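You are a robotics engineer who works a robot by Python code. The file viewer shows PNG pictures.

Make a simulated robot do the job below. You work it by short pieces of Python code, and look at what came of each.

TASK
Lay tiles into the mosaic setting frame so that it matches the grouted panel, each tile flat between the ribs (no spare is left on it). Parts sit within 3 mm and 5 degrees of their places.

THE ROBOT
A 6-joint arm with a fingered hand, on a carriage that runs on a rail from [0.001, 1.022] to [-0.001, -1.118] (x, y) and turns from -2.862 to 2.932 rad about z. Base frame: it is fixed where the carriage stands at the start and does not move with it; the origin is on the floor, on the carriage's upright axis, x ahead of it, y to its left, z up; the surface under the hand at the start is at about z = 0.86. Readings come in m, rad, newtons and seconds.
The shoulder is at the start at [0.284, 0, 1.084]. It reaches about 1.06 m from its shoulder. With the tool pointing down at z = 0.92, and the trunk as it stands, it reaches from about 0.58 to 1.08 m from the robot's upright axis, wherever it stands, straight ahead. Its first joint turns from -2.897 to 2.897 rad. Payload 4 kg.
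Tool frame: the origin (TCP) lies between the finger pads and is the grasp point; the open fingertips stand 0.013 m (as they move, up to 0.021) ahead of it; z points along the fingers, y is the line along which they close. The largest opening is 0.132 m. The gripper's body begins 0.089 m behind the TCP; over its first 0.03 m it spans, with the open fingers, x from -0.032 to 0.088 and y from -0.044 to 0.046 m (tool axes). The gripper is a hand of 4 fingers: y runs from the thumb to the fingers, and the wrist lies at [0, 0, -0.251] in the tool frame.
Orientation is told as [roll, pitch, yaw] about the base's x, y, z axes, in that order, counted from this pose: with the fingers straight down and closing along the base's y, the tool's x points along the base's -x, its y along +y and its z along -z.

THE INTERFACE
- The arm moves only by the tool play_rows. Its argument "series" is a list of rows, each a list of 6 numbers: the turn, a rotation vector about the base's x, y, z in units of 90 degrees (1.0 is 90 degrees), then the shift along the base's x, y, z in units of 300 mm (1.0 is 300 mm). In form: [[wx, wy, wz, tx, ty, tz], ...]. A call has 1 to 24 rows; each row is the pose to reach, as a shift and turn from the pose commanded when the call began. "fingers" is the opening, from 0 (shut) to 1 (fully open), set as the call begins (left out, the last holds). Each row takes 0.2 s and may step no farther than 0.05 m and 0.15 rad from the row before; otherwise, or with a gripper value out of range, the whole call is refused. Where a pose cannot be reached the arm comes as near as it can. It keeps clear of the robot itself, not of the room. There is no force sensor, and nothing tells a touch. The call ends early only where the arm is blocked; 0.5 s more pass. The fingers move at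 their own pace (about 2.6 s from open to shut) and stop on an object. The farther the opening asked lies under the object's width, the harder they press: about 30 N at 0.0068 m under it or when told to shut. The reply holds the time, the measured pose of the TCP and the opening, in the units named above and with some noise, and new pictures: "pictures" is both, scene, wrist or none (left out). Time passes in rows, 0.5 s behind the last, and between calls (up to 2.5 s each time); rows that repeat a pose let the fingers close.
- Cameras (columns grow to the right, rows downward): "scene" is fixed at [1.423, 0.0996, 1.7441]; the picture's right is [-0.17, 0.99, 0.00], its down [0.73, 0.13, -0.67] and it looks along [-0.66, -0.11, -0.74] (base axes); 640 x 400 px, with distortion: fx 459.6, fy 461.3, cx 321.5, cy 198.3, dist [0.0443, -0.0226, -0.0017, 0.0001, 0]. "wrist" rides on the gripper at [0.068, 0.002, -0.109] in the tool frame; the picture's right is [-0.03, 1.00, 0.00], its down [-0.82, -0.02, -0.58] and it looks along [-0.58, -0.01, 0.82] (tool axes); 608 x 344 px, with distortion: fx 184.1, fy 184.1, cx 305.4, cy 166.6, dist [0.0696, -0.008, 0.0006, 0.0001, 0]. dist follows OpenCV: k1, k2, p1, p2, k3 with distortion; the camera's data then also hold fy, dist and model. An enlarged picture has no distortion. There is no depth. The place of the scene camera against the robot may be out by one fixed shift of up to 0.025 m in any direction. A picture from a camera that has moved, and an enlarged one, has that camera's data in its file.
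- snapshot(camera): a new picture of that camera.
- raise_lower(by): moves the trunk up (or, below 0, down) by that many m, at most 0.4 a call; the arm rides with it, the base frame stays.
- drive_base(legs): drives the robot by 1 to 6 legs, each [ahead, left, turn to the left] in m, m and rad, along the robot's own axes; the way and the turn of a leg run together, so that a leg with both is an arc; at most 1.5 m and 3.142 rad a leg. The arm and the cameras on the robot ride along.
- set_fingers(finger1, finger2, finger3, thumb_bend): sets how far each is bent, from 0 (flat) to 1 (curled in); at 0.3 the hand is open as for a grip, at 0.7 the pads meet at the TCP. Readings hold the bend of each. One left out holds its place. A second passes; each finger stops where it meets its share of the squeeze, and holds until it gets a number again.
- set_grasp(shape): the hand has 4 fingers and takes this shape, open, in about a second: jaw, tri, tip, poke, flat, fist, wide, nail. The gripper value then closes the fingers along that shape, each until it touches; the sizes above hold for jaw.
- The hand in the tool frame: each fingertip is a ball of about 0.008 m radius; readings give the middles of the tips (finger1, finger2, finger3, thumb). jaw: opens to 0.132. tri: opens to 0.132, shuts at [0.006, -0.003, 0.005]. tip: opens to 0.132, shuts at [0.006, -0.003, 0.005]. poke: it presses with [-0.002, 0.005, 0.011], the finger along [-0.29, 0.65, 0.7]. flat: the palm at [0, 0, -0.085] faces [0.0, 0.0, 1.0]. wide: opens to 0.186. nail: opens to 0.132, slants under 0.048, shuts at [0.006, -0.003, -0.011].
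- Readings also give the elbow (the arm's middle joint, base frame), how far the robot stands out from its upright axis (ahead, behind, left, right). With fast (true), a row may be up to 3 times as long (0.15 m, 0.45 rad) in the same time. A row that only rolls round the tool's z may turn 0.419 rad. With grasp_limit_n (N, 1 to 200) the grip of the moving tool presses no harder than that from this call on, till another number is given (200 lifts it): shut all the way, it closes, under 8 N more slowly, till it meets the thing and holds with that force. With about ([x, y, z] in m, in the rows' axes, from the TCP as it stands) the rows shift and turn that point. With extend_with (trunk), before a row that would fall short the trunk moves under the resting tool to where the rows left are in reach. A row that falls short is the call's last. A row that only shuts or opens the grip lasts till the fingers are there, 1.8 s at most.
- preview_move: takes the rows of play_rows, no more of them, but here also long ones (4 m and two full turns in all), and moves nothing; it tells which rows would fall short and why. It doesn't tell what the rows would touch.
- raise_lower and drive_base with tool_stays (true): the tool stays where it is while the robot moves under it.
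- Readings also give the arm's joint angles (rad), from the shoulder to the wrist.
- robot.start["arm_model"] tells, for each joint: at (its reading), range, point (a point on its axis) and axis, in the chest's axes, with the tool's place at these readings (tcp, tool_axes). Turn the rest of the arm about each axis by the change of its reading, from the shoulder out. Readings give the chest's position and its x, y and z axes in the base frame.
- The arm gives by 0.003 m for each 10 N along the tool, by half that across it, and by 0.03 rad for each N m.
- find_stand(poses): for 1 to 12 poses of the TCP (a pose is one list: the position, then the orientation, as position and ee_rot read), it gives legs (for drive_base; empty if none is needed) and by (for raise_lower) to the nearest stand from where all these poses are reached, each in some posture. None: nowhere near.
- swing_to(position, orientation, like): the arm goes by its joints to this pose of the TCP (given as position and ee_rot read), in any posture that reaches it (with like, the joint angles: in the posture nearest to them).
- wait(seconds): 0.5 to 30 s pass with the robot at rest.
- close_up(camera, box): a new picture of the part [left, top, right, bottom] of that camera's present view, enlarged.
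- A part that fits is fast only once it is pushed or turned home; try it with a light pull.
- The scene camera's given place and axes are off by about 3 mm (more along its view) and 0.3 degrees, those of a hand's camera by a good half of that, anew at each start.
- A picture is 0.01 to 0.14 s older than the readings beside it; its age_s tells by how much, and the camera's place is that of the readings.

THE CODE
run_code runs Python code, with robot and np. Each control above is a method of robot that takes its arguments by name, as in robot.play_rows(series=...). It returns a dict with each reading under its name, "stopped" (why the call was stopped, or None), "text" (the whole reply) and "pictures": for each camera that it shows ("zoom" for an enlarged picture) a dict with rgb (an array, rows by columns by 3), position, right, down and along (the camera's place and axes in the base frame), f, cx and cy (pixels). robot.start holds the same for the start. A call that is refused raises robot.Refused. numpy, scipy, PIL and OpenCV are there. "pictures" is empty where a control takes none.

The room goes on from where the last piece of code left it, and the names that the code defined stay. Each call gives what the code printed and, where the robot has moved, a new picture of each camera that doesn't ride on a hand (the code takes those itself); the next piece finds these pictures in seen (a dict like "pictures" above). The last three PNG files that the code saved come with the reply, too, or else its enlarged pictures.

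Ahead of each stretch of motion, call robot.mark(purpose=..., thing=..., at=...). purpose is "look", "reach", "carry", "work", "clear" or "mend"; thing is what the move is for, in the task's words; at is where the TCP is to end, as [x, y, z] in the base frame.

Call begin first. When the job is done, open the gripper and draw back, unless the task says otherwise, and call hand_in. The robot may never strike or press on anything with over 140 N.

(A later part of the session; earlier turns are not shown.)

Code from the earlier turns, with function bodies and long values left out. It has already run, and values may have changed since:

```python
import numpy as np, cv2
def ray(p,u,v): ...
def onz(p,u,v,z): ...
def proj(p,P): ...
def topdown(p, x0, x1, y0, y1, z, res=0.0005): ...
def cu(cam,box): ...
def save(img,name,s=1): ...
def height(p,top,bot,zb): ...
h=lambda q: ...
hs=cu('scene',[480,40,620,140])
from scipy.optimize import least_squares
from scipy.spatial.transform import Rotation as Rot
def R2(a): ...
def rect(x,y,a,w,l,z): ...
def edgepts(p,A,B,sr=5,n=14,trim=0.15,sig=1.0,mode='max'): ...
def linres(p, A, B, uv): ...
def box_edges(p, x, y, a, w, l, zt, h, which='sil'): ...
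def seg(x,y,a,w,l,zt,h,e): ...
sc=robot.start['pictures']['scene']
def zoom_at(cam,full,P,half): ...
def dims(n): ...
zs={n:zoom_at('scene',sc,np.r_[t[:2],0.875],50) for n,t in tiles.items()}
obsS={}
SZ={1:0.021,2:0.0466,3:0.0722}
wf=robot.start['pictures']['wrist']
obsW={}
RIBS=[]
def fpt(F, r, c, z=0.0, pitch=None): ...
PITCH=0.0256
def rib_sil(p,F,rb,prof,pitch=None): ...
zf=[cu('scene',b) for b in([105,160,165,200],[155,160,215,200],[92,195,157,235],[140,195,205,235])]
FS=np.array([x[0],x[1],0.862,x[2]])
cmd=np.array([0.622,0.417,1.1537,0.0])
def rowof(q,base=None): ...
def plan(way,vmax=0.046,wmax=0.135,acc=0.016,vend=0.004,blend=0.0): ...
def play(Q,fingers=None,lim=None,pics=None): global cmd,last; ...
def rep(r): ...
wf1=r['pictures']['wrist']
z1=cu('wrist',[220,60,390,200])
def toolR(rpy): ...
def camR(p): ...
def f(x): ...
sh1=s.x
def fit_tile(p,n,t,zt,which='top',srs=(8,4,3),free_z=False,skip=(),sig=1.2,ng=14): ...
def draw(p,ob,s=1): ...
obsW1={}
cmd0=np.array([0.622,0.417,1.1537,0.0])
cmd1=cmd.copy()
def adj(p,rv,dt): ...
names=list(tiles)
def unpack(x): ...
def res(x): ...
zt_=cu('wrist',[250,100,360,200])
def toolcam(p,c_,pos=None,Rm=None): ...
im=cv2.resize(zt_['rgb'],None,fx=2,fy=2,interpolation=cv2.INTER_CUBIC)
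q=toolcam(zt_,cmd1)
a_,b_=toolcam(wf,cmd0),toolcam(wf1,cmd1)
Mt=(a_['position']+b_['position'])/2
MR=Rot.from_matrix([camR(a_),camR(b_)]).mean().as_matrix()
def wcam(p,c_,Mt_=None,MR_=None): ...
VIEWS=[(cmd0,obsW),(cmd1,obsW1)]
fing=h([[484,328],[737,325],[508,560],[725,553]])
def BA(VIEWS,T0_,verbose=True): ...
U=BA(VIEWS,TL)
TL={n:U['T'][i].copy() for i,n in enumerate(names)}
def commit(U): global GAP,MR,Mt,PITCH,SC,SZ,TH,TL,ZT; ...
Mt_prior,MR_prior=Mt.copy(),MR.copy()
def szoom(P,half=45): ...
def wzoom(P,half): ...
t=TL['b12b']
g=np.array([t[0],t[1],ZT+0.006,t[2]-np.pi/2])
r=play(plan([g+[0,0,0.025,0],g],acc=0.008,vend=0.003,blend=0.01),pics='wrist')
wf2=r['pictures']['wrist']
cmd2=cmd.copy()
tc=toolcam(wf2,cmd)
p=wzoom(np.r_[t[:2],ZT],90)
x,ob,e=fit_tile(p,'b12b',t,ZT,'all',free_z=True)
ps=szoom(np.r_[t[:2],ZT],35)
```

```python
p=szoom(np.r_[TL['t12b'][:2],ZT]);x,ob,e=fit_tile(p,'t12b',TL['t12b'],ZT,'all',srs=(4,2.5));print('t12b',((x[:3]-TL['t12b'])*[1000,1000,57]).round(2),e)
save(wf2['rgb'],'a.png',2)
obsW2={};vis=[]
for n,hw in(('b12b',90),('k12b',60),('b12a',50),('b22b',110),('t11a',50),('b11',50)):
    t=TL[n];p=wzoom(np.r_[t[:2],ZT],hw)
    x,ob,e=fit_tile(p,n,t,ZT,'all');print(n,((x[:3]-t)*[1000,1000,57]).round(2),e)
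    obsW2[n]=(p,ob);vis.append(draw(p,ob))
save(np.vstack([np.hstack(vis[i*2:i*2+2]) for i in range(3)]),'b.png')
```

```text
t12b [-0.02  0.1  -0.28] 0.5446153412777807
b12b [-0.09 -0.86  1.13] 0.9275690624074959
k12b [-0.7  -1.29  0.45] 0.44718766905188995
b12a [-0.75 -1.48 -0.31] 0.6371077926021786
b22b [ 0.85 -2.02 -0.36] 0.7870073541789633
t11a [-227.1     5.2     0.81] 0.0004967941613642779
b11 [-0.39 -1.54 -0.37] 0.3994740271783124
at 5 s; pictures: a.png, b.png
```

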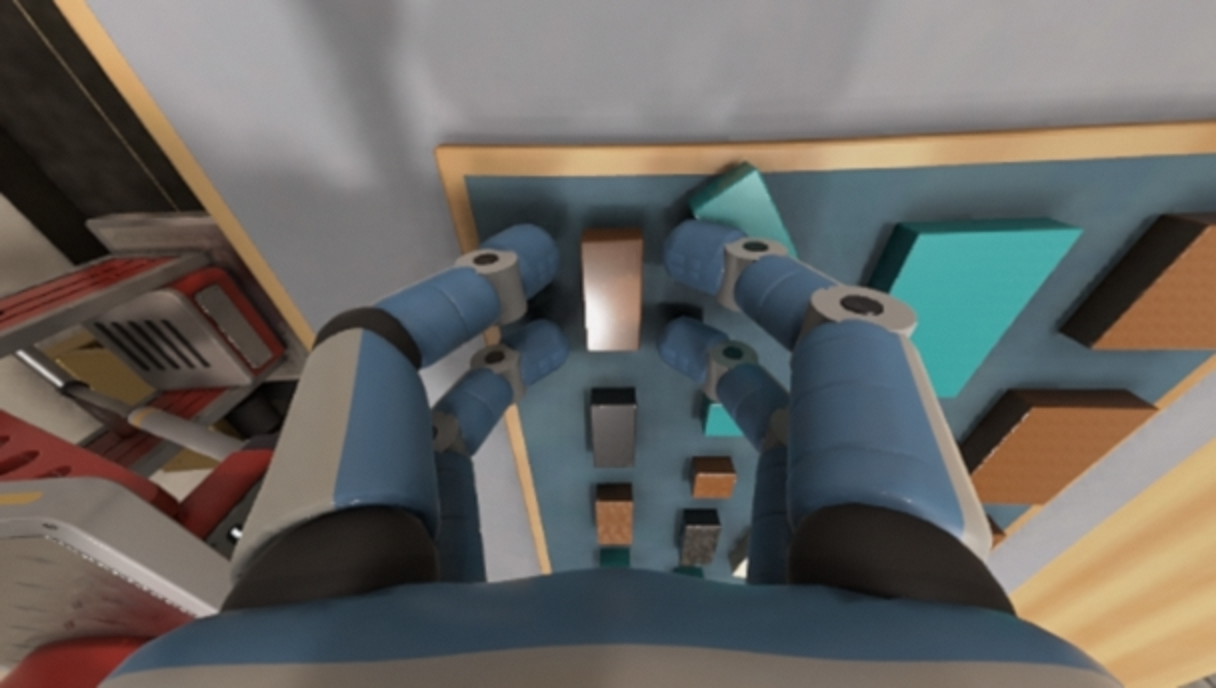

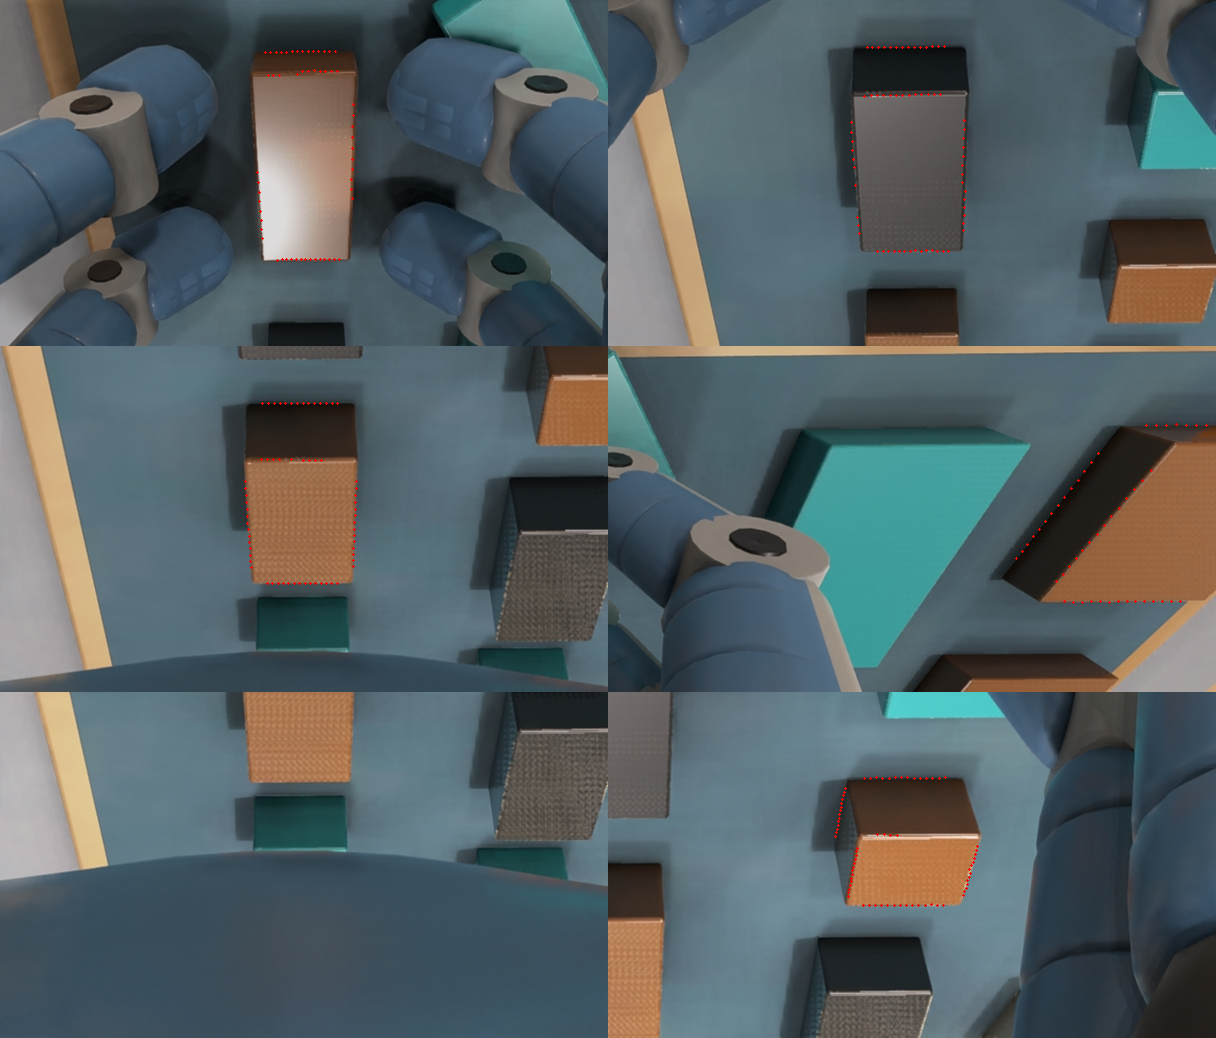

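```python
obsW2.pop('t11a')
VIEWS=[(cmd0,obsW,wf),(cmd1,obsW1,wf1),(cmd2,obsW2,wf2)]
def gcam(p,full,c_,C):
    Rt=toolR([0,0,c_[3]]);q={k:v for k,v in p.items()}
    for k in('position','right','down','along'):q[k]=np.array(full[k],float)
    return adj(q,C['wr']+Rt@C['mr'],C['wt']+Rt@C['mt'])
def BA2(VIEWS,T0_,sv=(0.002,0.0005)):
    nv=len(VIEWS)
    def unpack(x):
        return dict(sr=x[0:3],st=x[3:6],mr=x[6:9],mt=x[9:12],zt=x[12],pitch=x[13],gap=x[14],h=x[15],wr=x[16:19],wt=x[19:22],bv=x[22],v=x[23:23+6*nv].reshape(nv,6),T=x[23+6*nv:].reshape(-1,3))
    def res(x):
        U=unpack(x);r=[]
        def dm(n,e): return int(n[1])*U['pitch']-U['gap']-U['bv']*(1-e[1]),int(n[2])*U['pitch']-U['gap']-U['bv']*(1-e[1])
        for i,n in enumerate(names):
            p=adj(zs[n],U['sr'],U['st'])
            for e,u in obsS[n]: r.append(linres(p,*seg(*U['T'][i],*dm(n,(0,1)),U['zt'],U['h'],e),u[::3])/0.7)
            for k,(c_,O,full) in enumerate(VIEWS):
                if n in O:
                    p=adj(gcam(O[n][0],full,c_,U),U['v'][k,:3],U['v'][k,3:])
                    for e,u in O[n][1]: r.append(linres(p,*seg(*U['T'][i],*dm(n,e),U['zt'],U['h'],e),u[::3])/0.9)
        r=np.concatenate(r); r=np.sign(r)*np.sqrt(2*(np.sqrt(1+r*r)-1))
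        return np.concatenate([r,U['sr']/0.004,U['st']/0.013,U['mr']/0.002,U['mt']/0.0015,U['wr']/0.002,U['wt']/0.0015,U['v'][:,:3].ravel()/sv[0],U['v'][:,3:].ravel()/sv[1]])
    x0=np.r_[SC[0],SC[1],np.zeros(6),0.88,0.0252,0.0045,0.0115,np.zeros(7+6*nv),np.array([T0_[n] for n in names]).ravel()]
    s=least_squares(res,x0,x_scale=1e-3);U=unpack(s.x);sd=unpack(np.sqrt(np.diag(np.linalg.inv(s.jac.T@s.jac))))
    for k in U:
        if k!='T':print(k,np.round(U[k]*1000,2).tolist(),'+-',np.round(sd[k]*1000,2).tolist())
    print('cost',s.cost);return U
U2=BA2(VIEWS,TL);print(U2['T'][5])
U2=BA2(VIEWS,TL,(0.0007,0.0002));print(U2['T'][5])
```

```text
sr [-2.45, -6.08, -3.7] +- [0.68, 0.92, 2.4]
st [-6.43, 15.68, -10.69] +- [2.87, 2.66, 2.82]
mr [0.91, 0.57, -0.67] +- [1.27, 1.23, 1.83]
mt [-0.42, -0.64, -0.16] +- [0.5, 0.5, 1.49]
zt 882.44 +- 2.21
pitch 24.96 +- 0.07
gap 4.32 +- 0.06
h 11.33 +- 0.05
wr [0.3, -0.27, 0.67] +- [1.27, 1.27, 1.83]
wt [0.1, -0.2, 0.16] +- [1.49, 1.49, 1.49]
bv 0.15 +- 0.04
v [[-0.71, -0.43, -0.03, 0.05, -0.03, 0.12], [0.41, -0.44, 1.46, -0.21, 0.12, -0.04], [0.6, 0.59, -0.76, 0.17, -0.12, -0.07]] +- [[1.5, 1.54, 1.17, 0.49, 0.49, 0.49], [1.32, 1.34, 1.16, 0.37, 0.36, 0.35], [1.34, 1.34, 1.2, 0.37, 0.36, 0.4]]
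cost 179.21631167706673
[ 0.67000631  0.32996412 -0.03943335]
sr [-2.48, -6.01, -3.85] +- [0.68, 0.91, 2.3]
st [-7.21, 15.8, -11.34] +- [2.21, 2.52, 2.45]
mr [1.44, 0.82, -0.72] +- [0.85, 0.67, 1.82]
mt [-0.48, -0.77, -0.16] +- [0.31, 0.31, 1.49]
zt 882.64 +- 2.13
pitch 24.94 +- 0.05
gap 4.31 +- 0.06
h 11.31 +- 0.04
wr [0.41, -0.79, 0.72] +- [0.86, 0.81, 1.82]
wt [0.11, -0.2, 0.16] +- [1.49, 1.49, 1.49]
bv 0.16 +- 0.04
v [[-0.16, -0.11, -0.26, 0.01, -0.01, 0.01], [0.19, -0.09, 0.91, -0.06, 0.11, 0.04], [0.01, 0.1, -0.56, 0.05, -0.11, -0.05]] +- [[0.67, 0.67, 0.5, 0.2, 0.2, 0.2], [0.57, 0.57, 0.47, 0.16, 0.15, 0.15], [0.58, 0.57, 0.51, 0.16, 0.15, 0.17]]
cost 181.65494648985512
[ 0.66991841  0.3299698  -0.03957881]
at 5 s; pictures: none, as the robot has not moved
```

```python
CAL={k:U2[k].copy() for k in('mr','mt','wr','wt')}
SC=(U2['sr'].copy(),U2['st'].copy());TL={n:U2['T'][i].copy() for i,n in enumerate(names)}
PITCH,GAP,TH=0.025,0.0043,0.0114;ZT=0.8822;SZ={k:k*PITCH-GAP for k in(1,2,3)}
def wfull(): return gcam(WF,WF,cmd,CAL)
def wzoom(P,half): return gcam(zoom_at('wrist',wfull(),P,half),WF,cmd,CAL)
r=play([cmd],fingers=0,lim=8,pics='wrist');rep(r);WF=r['pictures']['wrist'];print(r['bend'])
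tc=toolcam(WF,cmd);print(tc['position'],camR(tc).round(4))
t=TL['b12b']
p=wzoom(np.r_[t[:2],ZT],80);x,ob,e=fit_tile(p,'b12b',t,ZT,'all');print(((x-np.r_[t,ZT])*[1000,1000,57,1000]).round(2),e)
save(draw(p,ob,2),'a.png');ps=szoom(np.r_[t[:2],ZT],35);save(ps['rgb'],'b.png',2);p_grip=p
```

```text
t 6.1 err mm [-0.4  0.1 -0.5] rot [-0.001  0.     0.005] open 0.0155 tips [[18.5, 17.3, 5.1], [-18.3, 16.0, 4.8], [-18.0, -15.3, 5.3], [17.8, -13.9, 4.3]]
[0.64, 0.65, 0.65, 0.66]
[ 0.07116214  0.00107301 -0.1102331 ] [[-2.090e-02 -8.168e-01 -5.764e-01]
 [ 9.998e-01 -1.710e-02 -1.220e-02]
 [ 1.000e-04 -5.765e-01  8.171e-01]]
[-0.04  1.83 -0.74 -0.  ] 0.38572584722459613
at 6 s; pictures: scene, a.png, b.png
```

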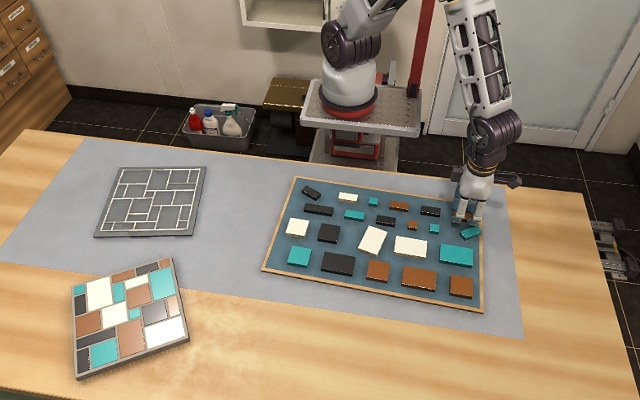

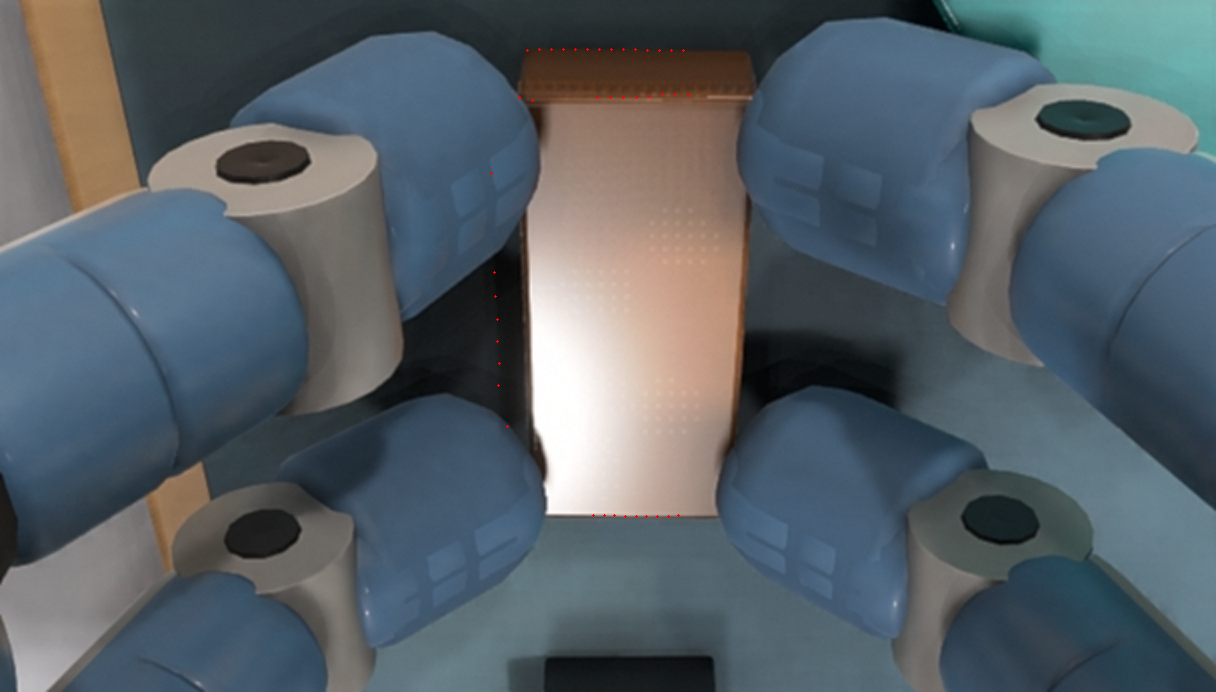

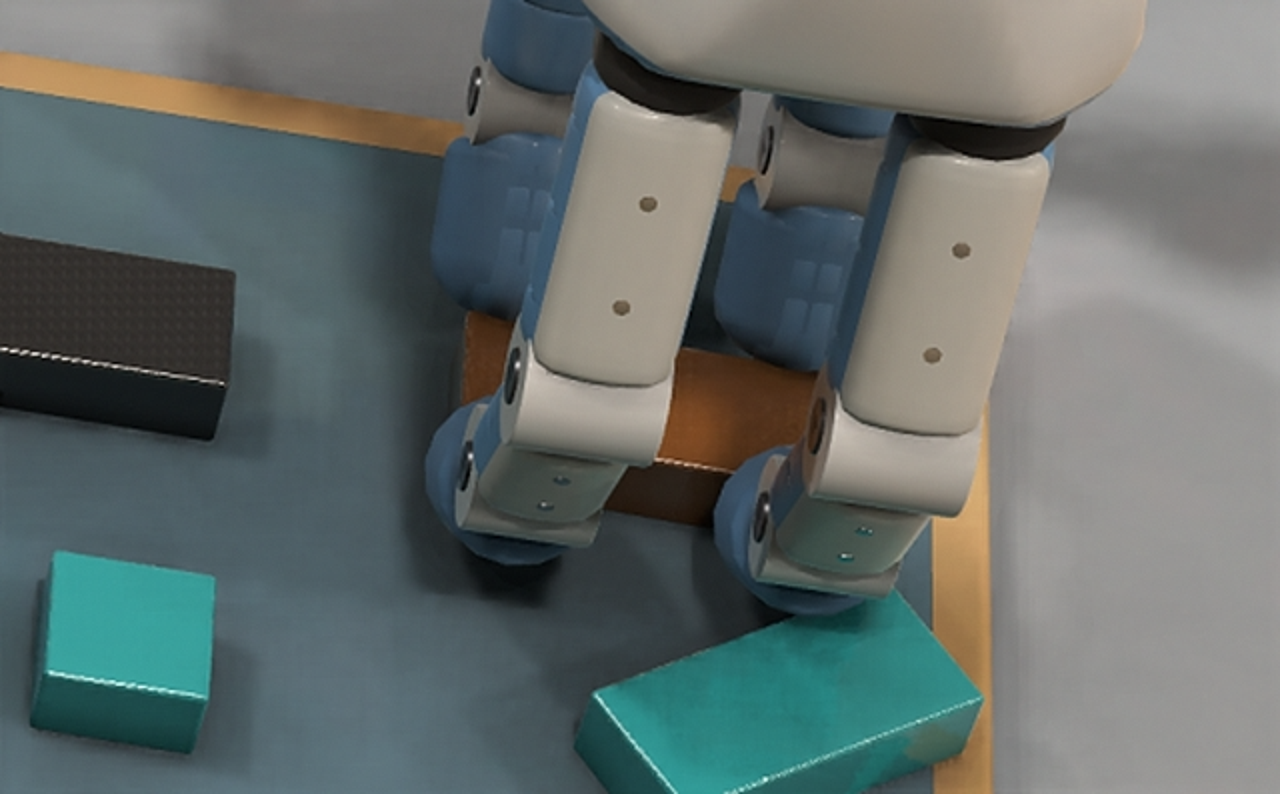

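```python
def wfull(): return wcam(wf,cmd)
def wzoom(P,half): return wcam(zoom_at('wrist',wfull(),P,half),cmd)
for n,hw in(('k12b',60),('b11',50),('b12a',50)):
    t=TL[n];p=wzoom(np.r_[t[:2],ZT],hw);x,ob,e=fit_tile(p,n,t,ZT,'all')
    x2,_,_=fit_tile(wcam(obsW2[n][0],cmd2),n,t,ZT,'all');print(n,((x-x2)[:3]*[1000,1000,57]).round(2))
Mt,MR=Mt_prior.copy(),MR_prior.copy()
cams=[toolcam(wf,cmd0),toolcam(wf1,cmd1),toolcam(wf2,cmd2),toolcam(WF,cmd)]
Mt=np.mean([c['position'] for c in cams],0);MR=Rot.from_matrix([camR(c) for c in cams]).mean().as_matrix();print(Mt,MR.round(4))
Mt_prior,MR_prior=Mt.copy(),MR.copy()
V3=[(cmd0,obsW),(cmd1,obsW1),(cmd2,obsW2)]
U=BA(V3,TL);print(U['T'][5])
```

```text
k12b [ 0.06  0.34 -0.04]
b11 [ 1.15  0.64 -0.81]
b12a [50.48 18.58 -0.35]
[ 0.06935688  0.00094427 -0.10986655] [[-2.380e-02 -8.165e-01 -5.769e-01]
 [ 9.997e-01 -1.900e-02 -1.440e-02]
 [ 9.000e-04 -5.771e-01  8.167e-01]]
sr [-2.28 -5.93 -2.71] +- [0.67 0.91 2.38]
st [-3.03 14.81 -9.93] +- [2.14 2.21 2.35]
mr [ 0.68  0.25 -1.49] +- [1.17 1.18 2.27]
mt [-2.27  0.27 -0.12] +- [0.49 0.24 1.49]
zt 882.14 +- 1.62
pitch 25.03 +- 0.07
gap 4.44 +- 0.05
h 11.38 +- 0.05
v [[ 1.73 -0.58  0.06  0.22  0.01  0.2 ]
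 [ 0.09  0.7  -1.8  -0.32 -0.35 -0.18]
 [ 0.69  1.75  2.25  0.11  0.32 -0.01]] +- [[1.19 1.25 1.16 0.44 0.44 0.47]
 [1.23 1.24 1.16 0.35 0.34 0.35]
 [1.26 1.23 1.19 0.36 0.34 0.4 ]]
[ 0.67199485  0.32880702 -0.03754004]
at 6 s; pictures: 087_zoom.png, 088_zoom.png, 089_zoom.png
```

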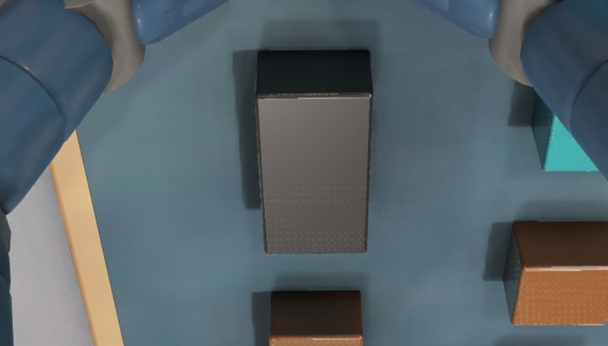

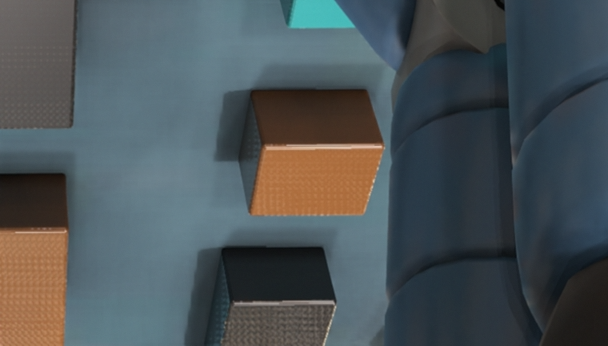

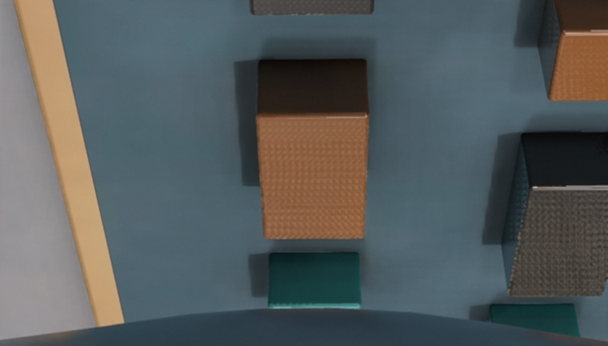

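```python
commit(U);PITCH,GAP,TH=0.025,0.0043,0.0114;SZ={k:k*PITCH-GAP for k in(1,2,3)}
pg=wzoom(np.r_[TL['b12b'][:2],ZT],80);boxg=None
def wbox(): return wcam(cu('wrist',[225,100,385,190.5]),cmd)
pg=wbox()
FW=np.array([0.733,-0.447,0.868,np.radians(11)])
def scam(p): return adj(p,*SC)
# frame pose from the corrected scene camera
def fit_frame_scene(F,ob):
    def f(x):
        return np.concatenate([linres(scam(p),*rib_sil(scam(p),x,rb,PROF)[k][:2],u) for p,rb,k,u in ob])
    return least_squares(f,F,loss='soft_l1',f_scale=0.5,x_scale=1e-3)
PROF=np.array([0.003,0.002,0.0035])
obF=[]
for p in zf:
    for rb in RIBS:
        for k,(A,B,i) in enumerate(rib_sil(p,FS,rb,[0.0033,0,0.003],0.02563)):
            pass
P4=np.array([fpt(FS,a,b,0.002,0.02563) for a,b in((0,0),(0,8),(8,8),(8,0))]);uv=proj(sc,P4)
for z in(0.868,0.872,0.876):
    Pw=onz(scam(sc),uv[:,0],uv[:,1],z);d=Pw[1]-Pw[0]+Pw[2]-Pw[3]
    print(z,Pw.mean(0).round(4),np.linalg.norm(Pw-np.roll(Pw,1,0),axis=1).round(4)/8,np.degrees(np.arctan2(-d[0],d[1])))
robot.mark(purpose='carry',thing='brown 1x2 tile',at=[0.82,-0.43,0.89])
r=play(plan([cmd+[0,0,0.03,0]],acc=0.006,vend=0.01));rep(r)
p=wbox();save(np.vstack([pg['rgb'],p['rgb']]),'a.png',1.5)
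ps=szoom(np.r_[cmd[:2],ZT+0.02],35);save(ps['rgb'],'b.png',2)
```

```text
0.868 [ 0.7295 -0.4336  0.868 ] [0.025025  0.0251625 0.0250125 0.0252   ] 10.686888501301262
0.872 [ 0.7327 -0.431   0.872 ] [0.0249125 0.02505   0.0249    0.0250875] 10.686888501301251
0.876 [ 0.7359 -0.4285  0.876 ] [0.0248    0.0249375 0.024775  0.0249625] 10.686888501301254
t 7.3 err mm [-0.5  0.5  0.6] rot [0.    0.002 0.005] open 0.0118 tips [[17.9, 12.1, 2.4], [-17.9, 12.9, 4.0], [-17.7, -12.8, 3.5], [18.3, -10.5, 3.8]]
at 7 s; pictures: scene, a.png, b.png
```

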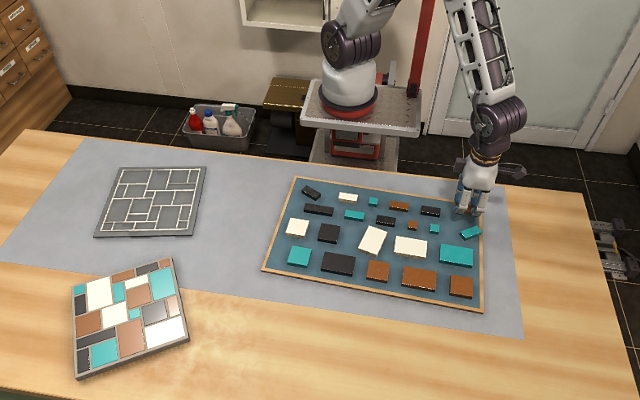

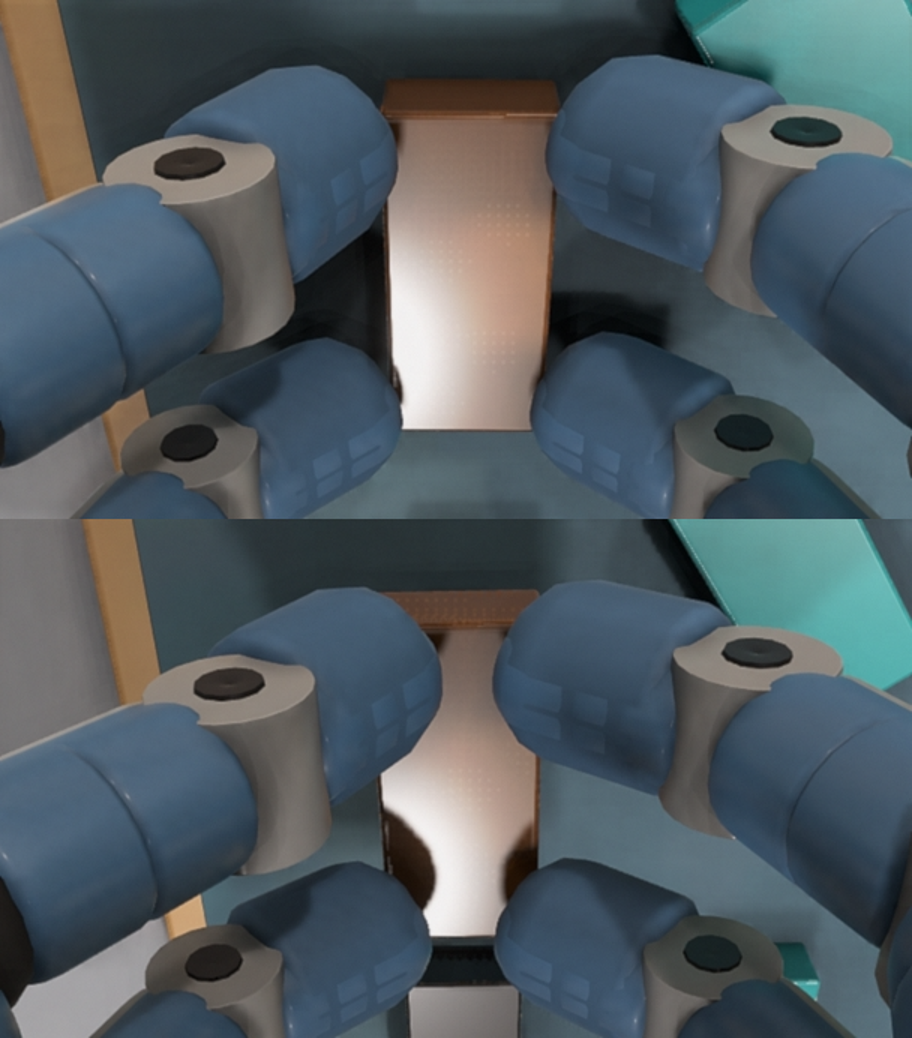

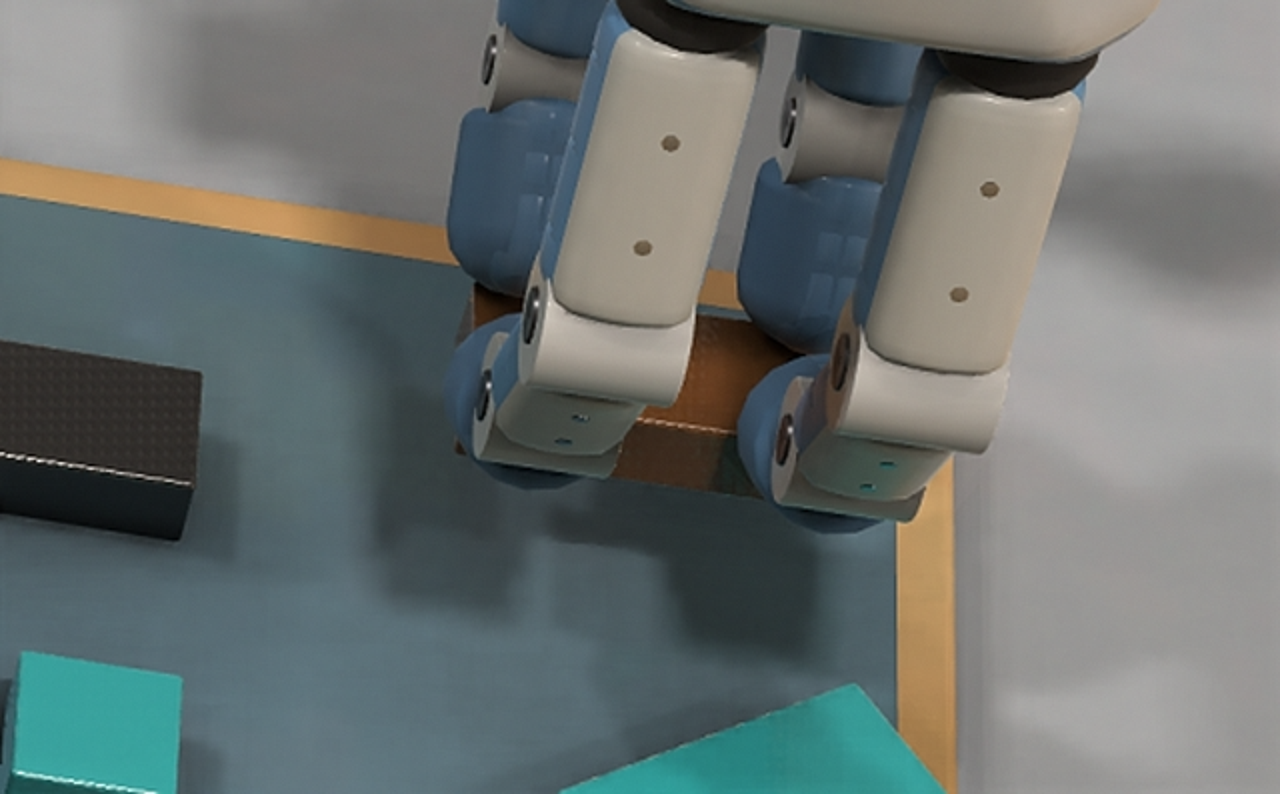

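```python
p=wbox();save(p['rgb'],'a.png',2)
ps=szoom(np.r_[cmd[:2],ZT+0.02],35);save(ps['rgb'],'b.png',2)
```

```text
at 7 s; pictures: a.png, b.png
```

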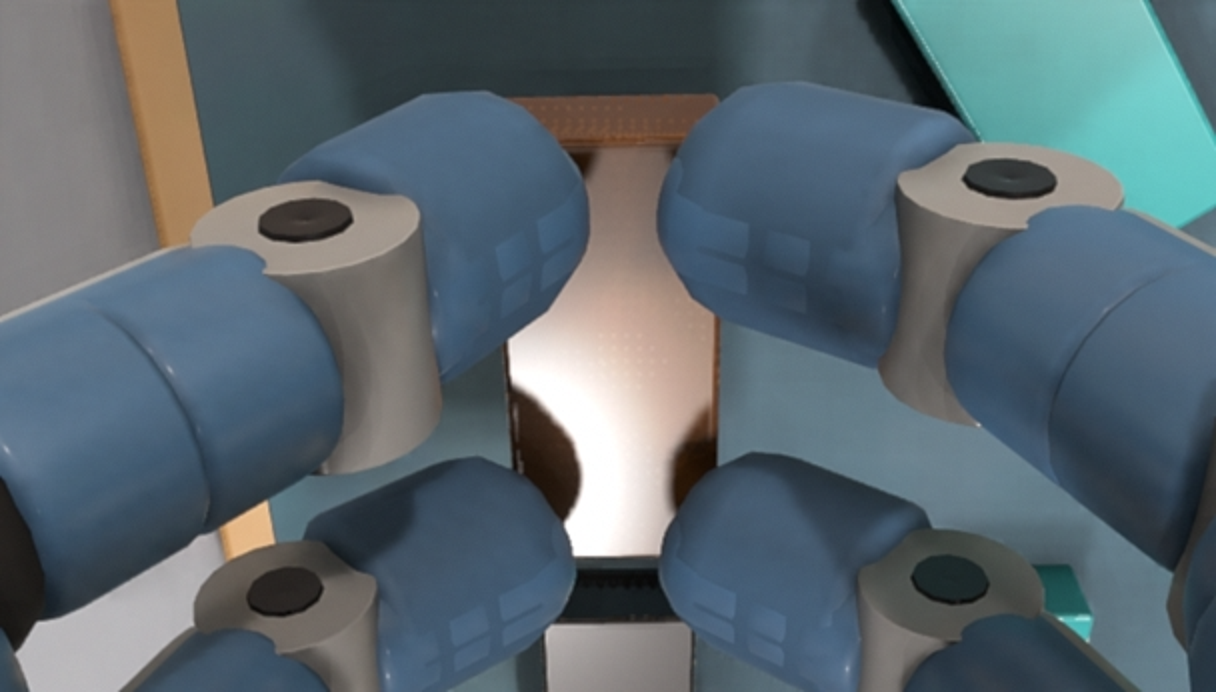

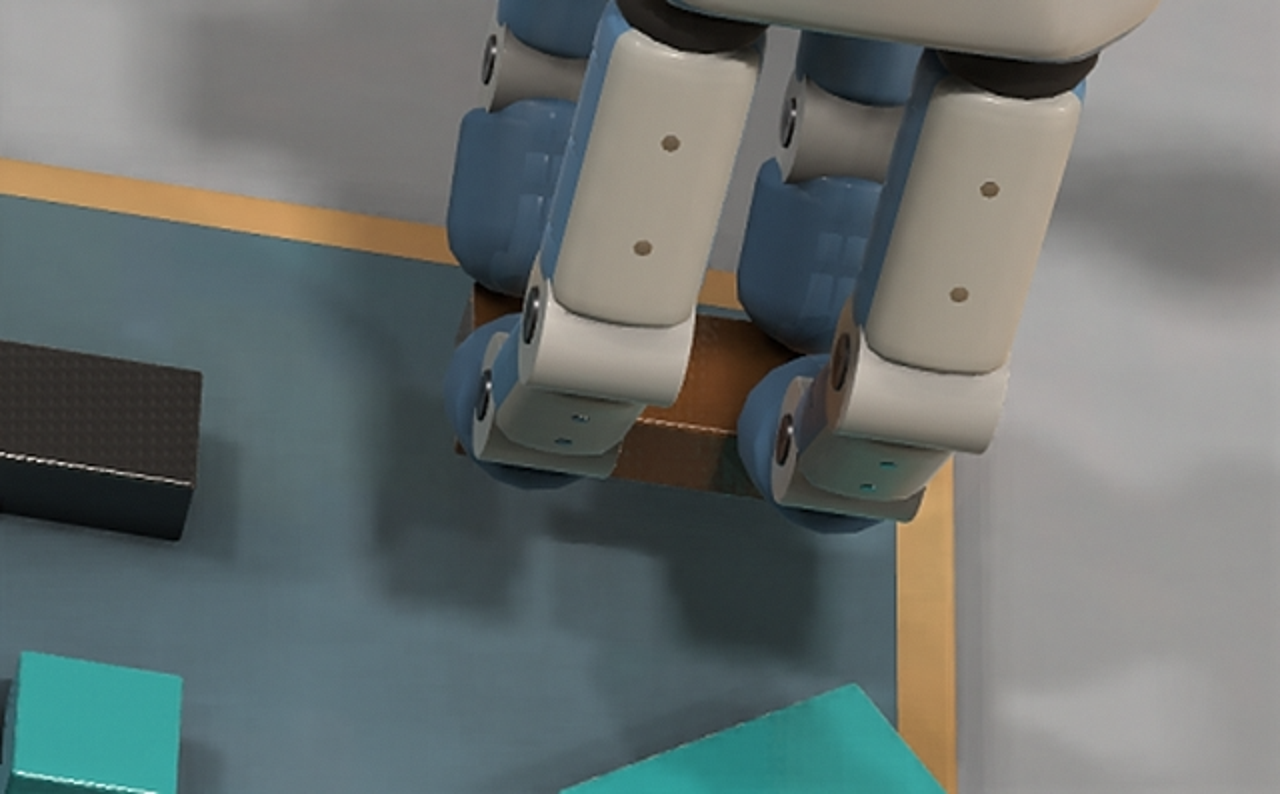

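```python
pa_=wcam(cu('wrist',[255,105,355,161.6]),cmd);save(pa_['rgb'],'a.png',2.4)
pb_=szoom(np.r_[cmd[:2],ZT+0.025],20);save(pb_['rgb'],'b.png',2.2)
save(hs['rgb'][170:370,80:500],'c.png',3.5)
print(last['text'])
```

```text
t: 7.3
position: [0.6716, 0.3292, 0.9186]
ee_rot: [0.0, 0.002, -1.608]
opening: 0.0118
shape: jaw
bend: [0.69, 0.68, 0.68, 0.68]
fingertips: [[0.0179, 0.0121, 0.0024], [-0.0179, 0.0129, 0.004], [-0.0177, -0.0128, 0.0035], [0.0183, -0.0105, 0.0038]]
joint angles: [-0.703, 0.506, 0.0, 1.955, 0.002, 0.681, 0.74]
elbow: [0.4653, 0.1558, 1.4378]
joints allow a turn about the tool's z of: [2.269, -3.665]
trunk travel left (down, up): [-0.4, 0.228]
robot x, y, heading: [0.0015, 0.0036, 0.002]
stands out: [0.736, 0.3, 1.252, 1.348]
chest position: [0.2836, -0.0018, 1.0848]
chest axes: [[1.0, 0.0, 0.0], [0.0, 1.0, 0.0], [0.0, 0.0, 1.0]]
at 7 s; pictures: a.png, b.png, c.png
```

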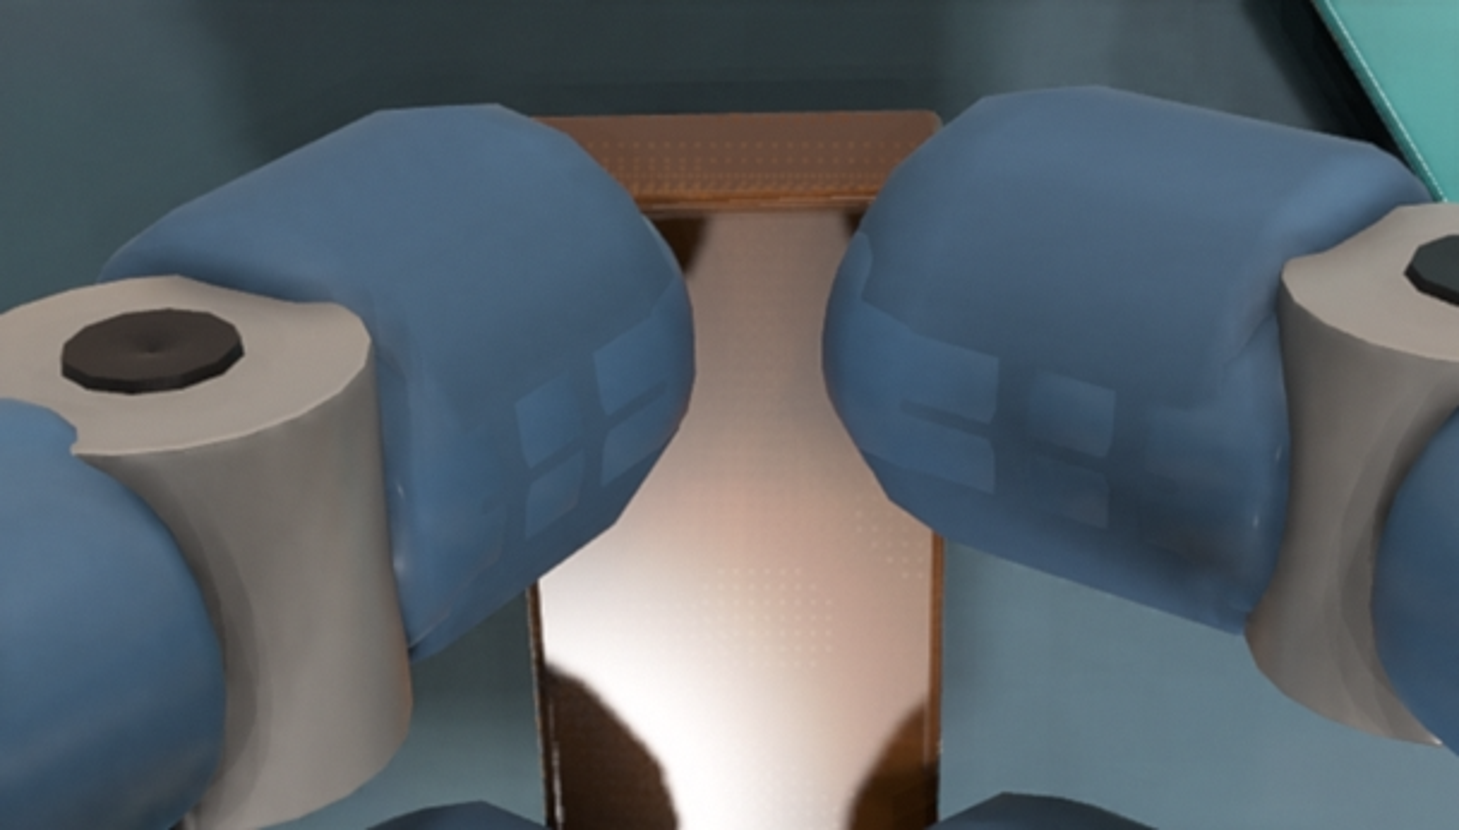

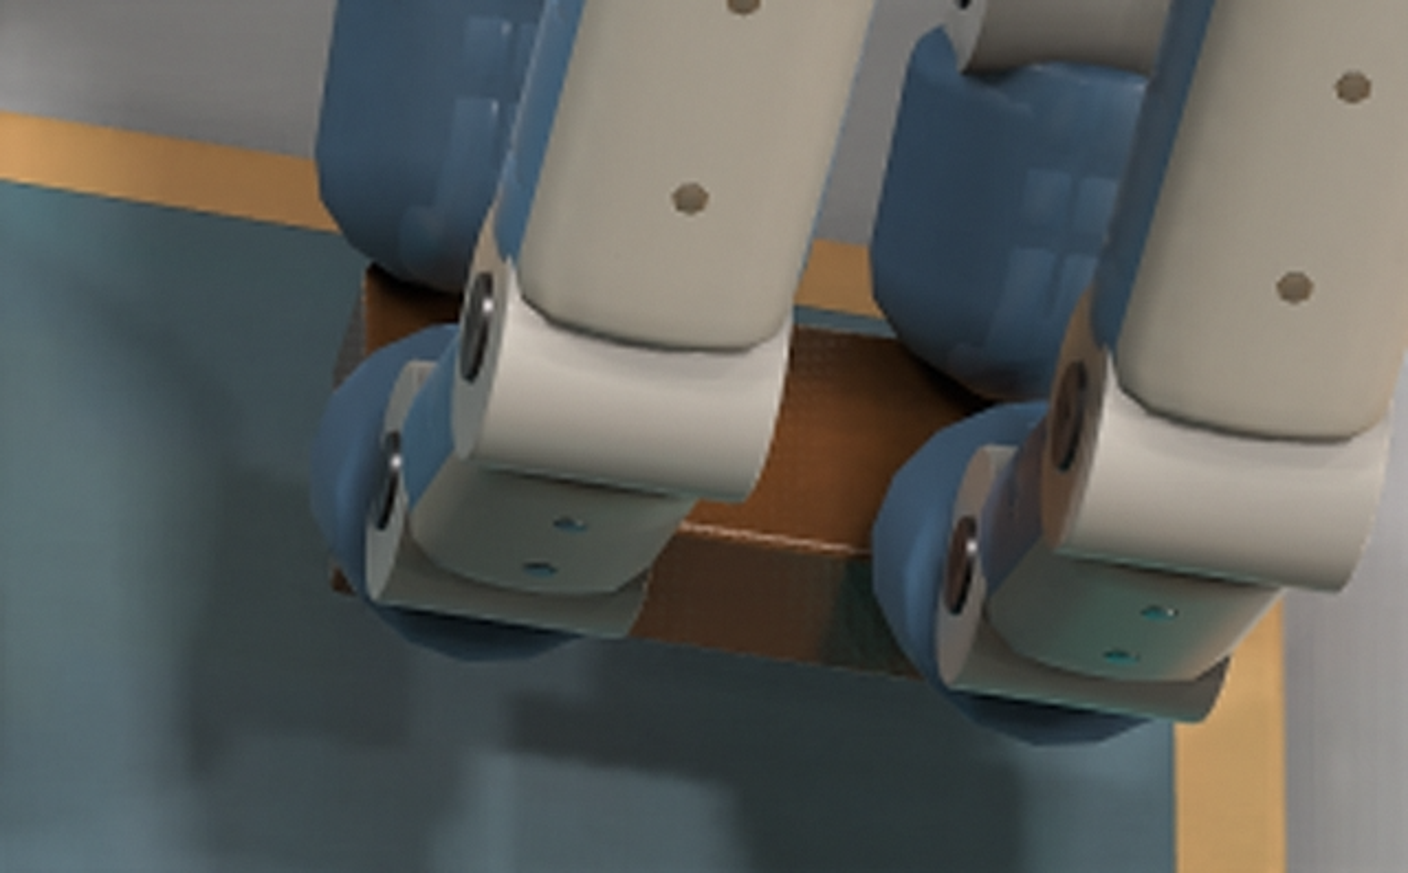

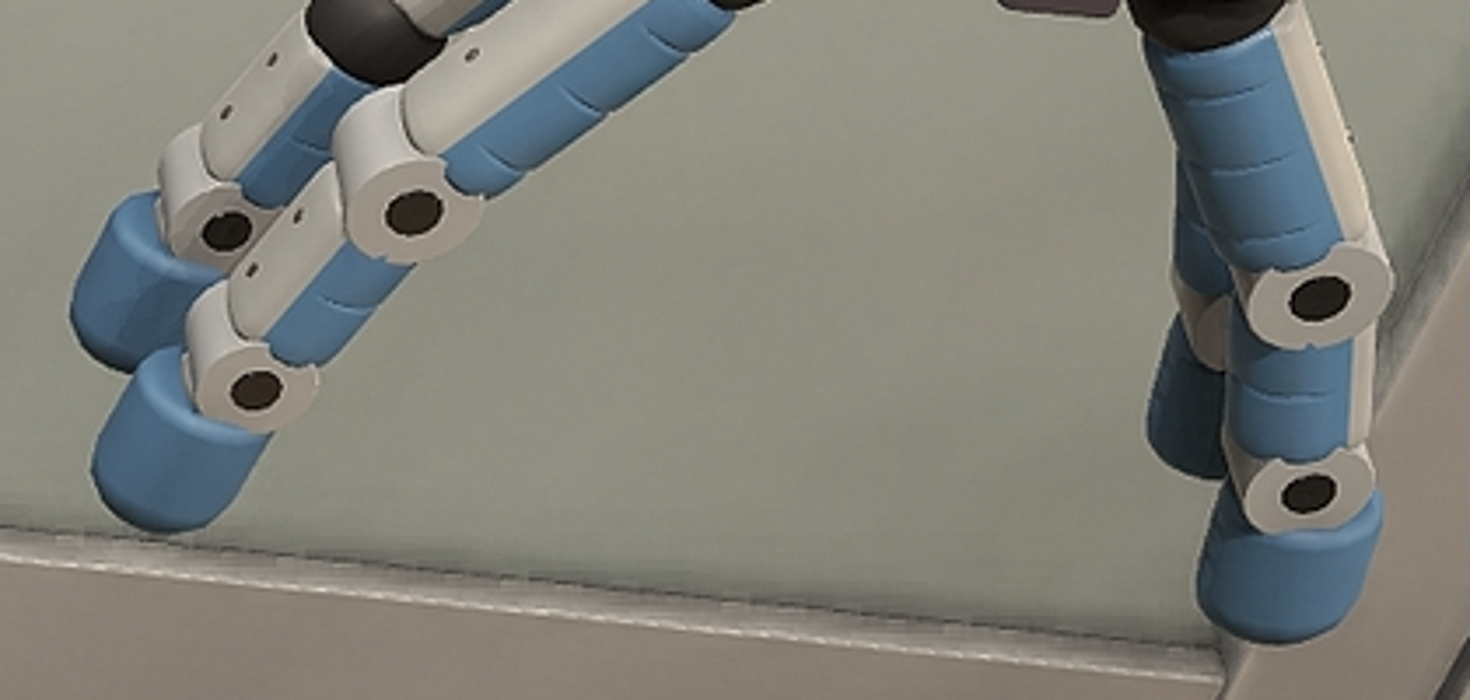

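```python
robot.mark(purpose='mend',thing='brown 1x2 tile',at=[float(cmd[0]),float(cmd[1]),0.885])
g=cmd.copy();g[2]=0.8913
r=play(plan([g],acc=0.008,vend=0.002));rep(r)
g2=g.copy();g2[2]=0.8848
r=play([g,g,g,(g+g2)/2,g2],fingers=0.029/0.132);rep(r)
p=wbox();ps=szoom(np.r_[cmd[:2],ZT],25);save(p['rgb'],'a.png',2);save(ps['rgb'],'b.png',2)
```

```text
t 8.3 err mm [0.2 0.2 0.8] rot [-0.001  0.002  0.005] open 0.0121 tips [[17.6, 10.7, 3.1], [-18.8, 11.1, 2.8], [-17.7, -12.8, 3.5], [17.7, -9.0, 3.7]]
t 10.3 err mm [-0.4 -0.5 -0.6] rot [-0.001  0.     0.005] open 0.0281 tips [[18.1, 23.0, 5.6], [-17.5, 21.9, 5.0], [-17.7, -22.6, 5.4], [18.2, -23.1, 4.9]]
at 10 s; pictures: scene, a.png, b.png
```

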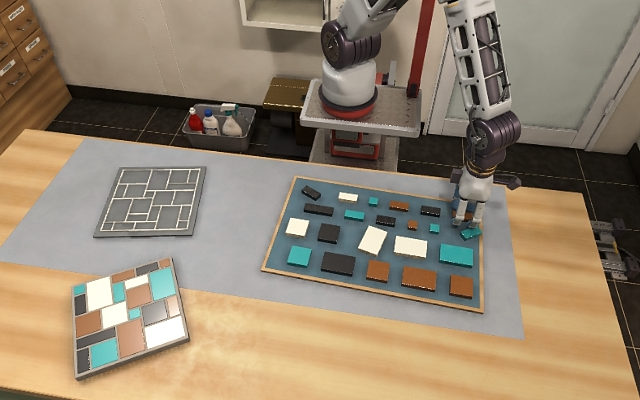

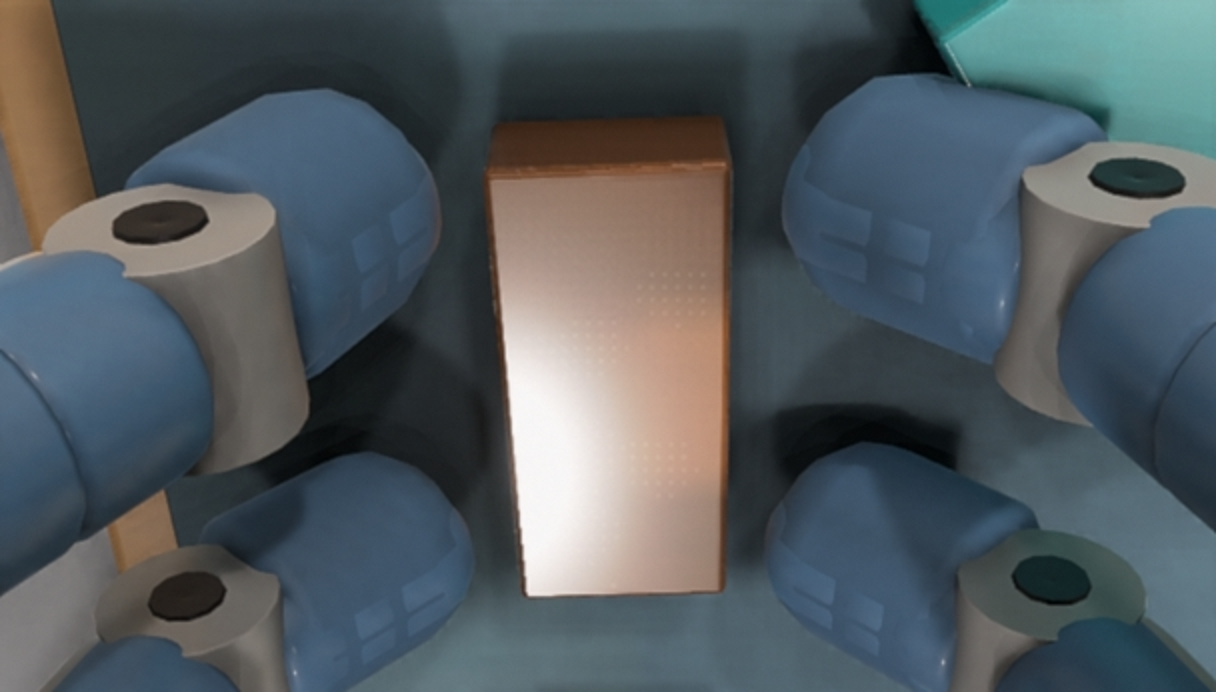

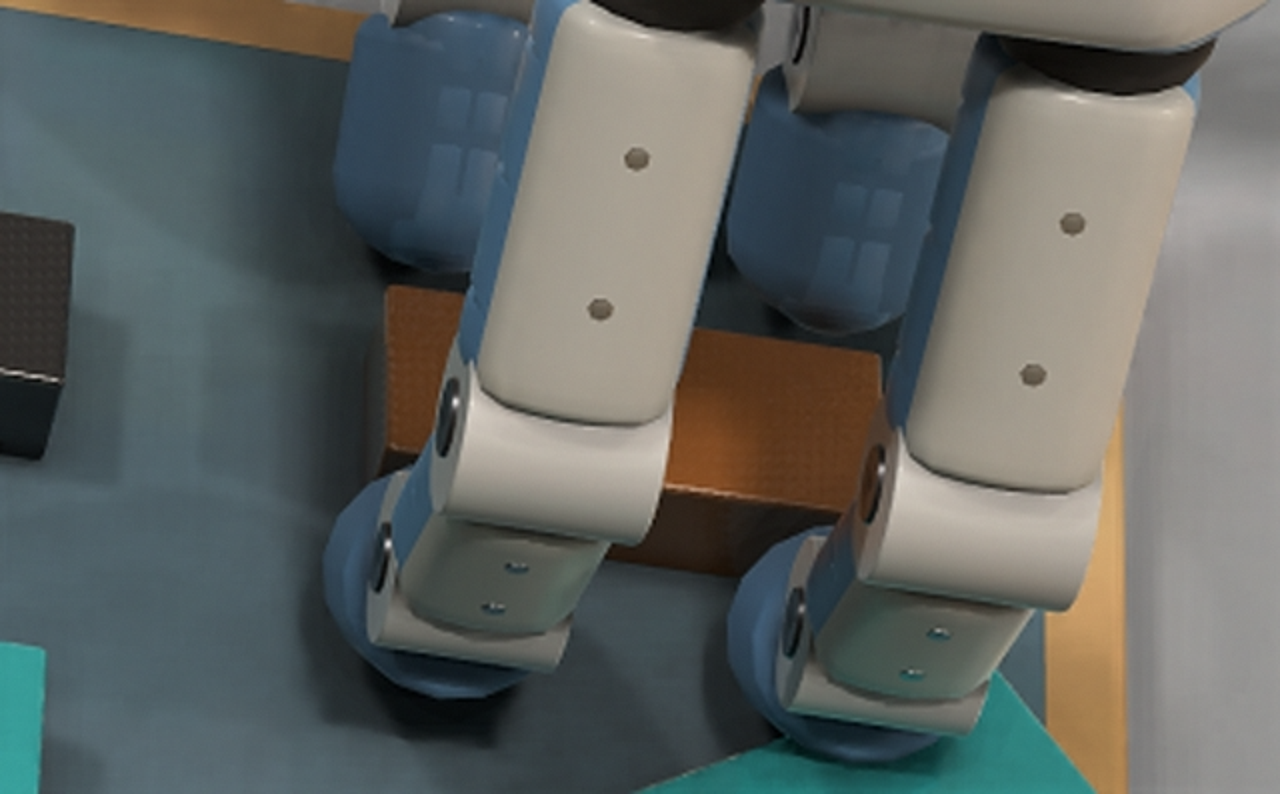

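```python
r=play([cmd],fingers=0.017/0.132,lim=8);rep(r);pg=wbox();cg=cmd.copy()
robot.mark(purpose='carry',thing='brown 1x2 tile',at=[0.82,-0.43,0.89])
r=play(plan([cmd+[0,0,0.03,0]],acc=0.006,vend=0.01));rep(r)
p=wbox();save(np.vstack([pg['rgb'],p['rgb']]),'a.png',1.5)
ps=szoom(np.r_[cmd[:2],ZT+0.025],25);save(ps['rgb'],'b.png',2)
```

```text
t 11.4 err mm [-0.3 -0.4 -0.6] rot [-0.001  0.     0.005] open 0.0192 tips [[18.1, 17.0, 3.8], [-17.7, 16.0, 5.5], [-18.2, -15.2, 4.4], [18.6, -15.5, 5.1]]
t 12.6 err mm [ 0.3 -0.1 -0.3] rot [0.    0.002 0.005] open 0.0191 tips [[18.1, 17.0, 3.8], [-17.7, 16.0, 5.5], [-18.2, -15.2, 4.4], [18.6, -15.5, 5.1]]
at 13 s; pictures: scene, a.png, b.png
```

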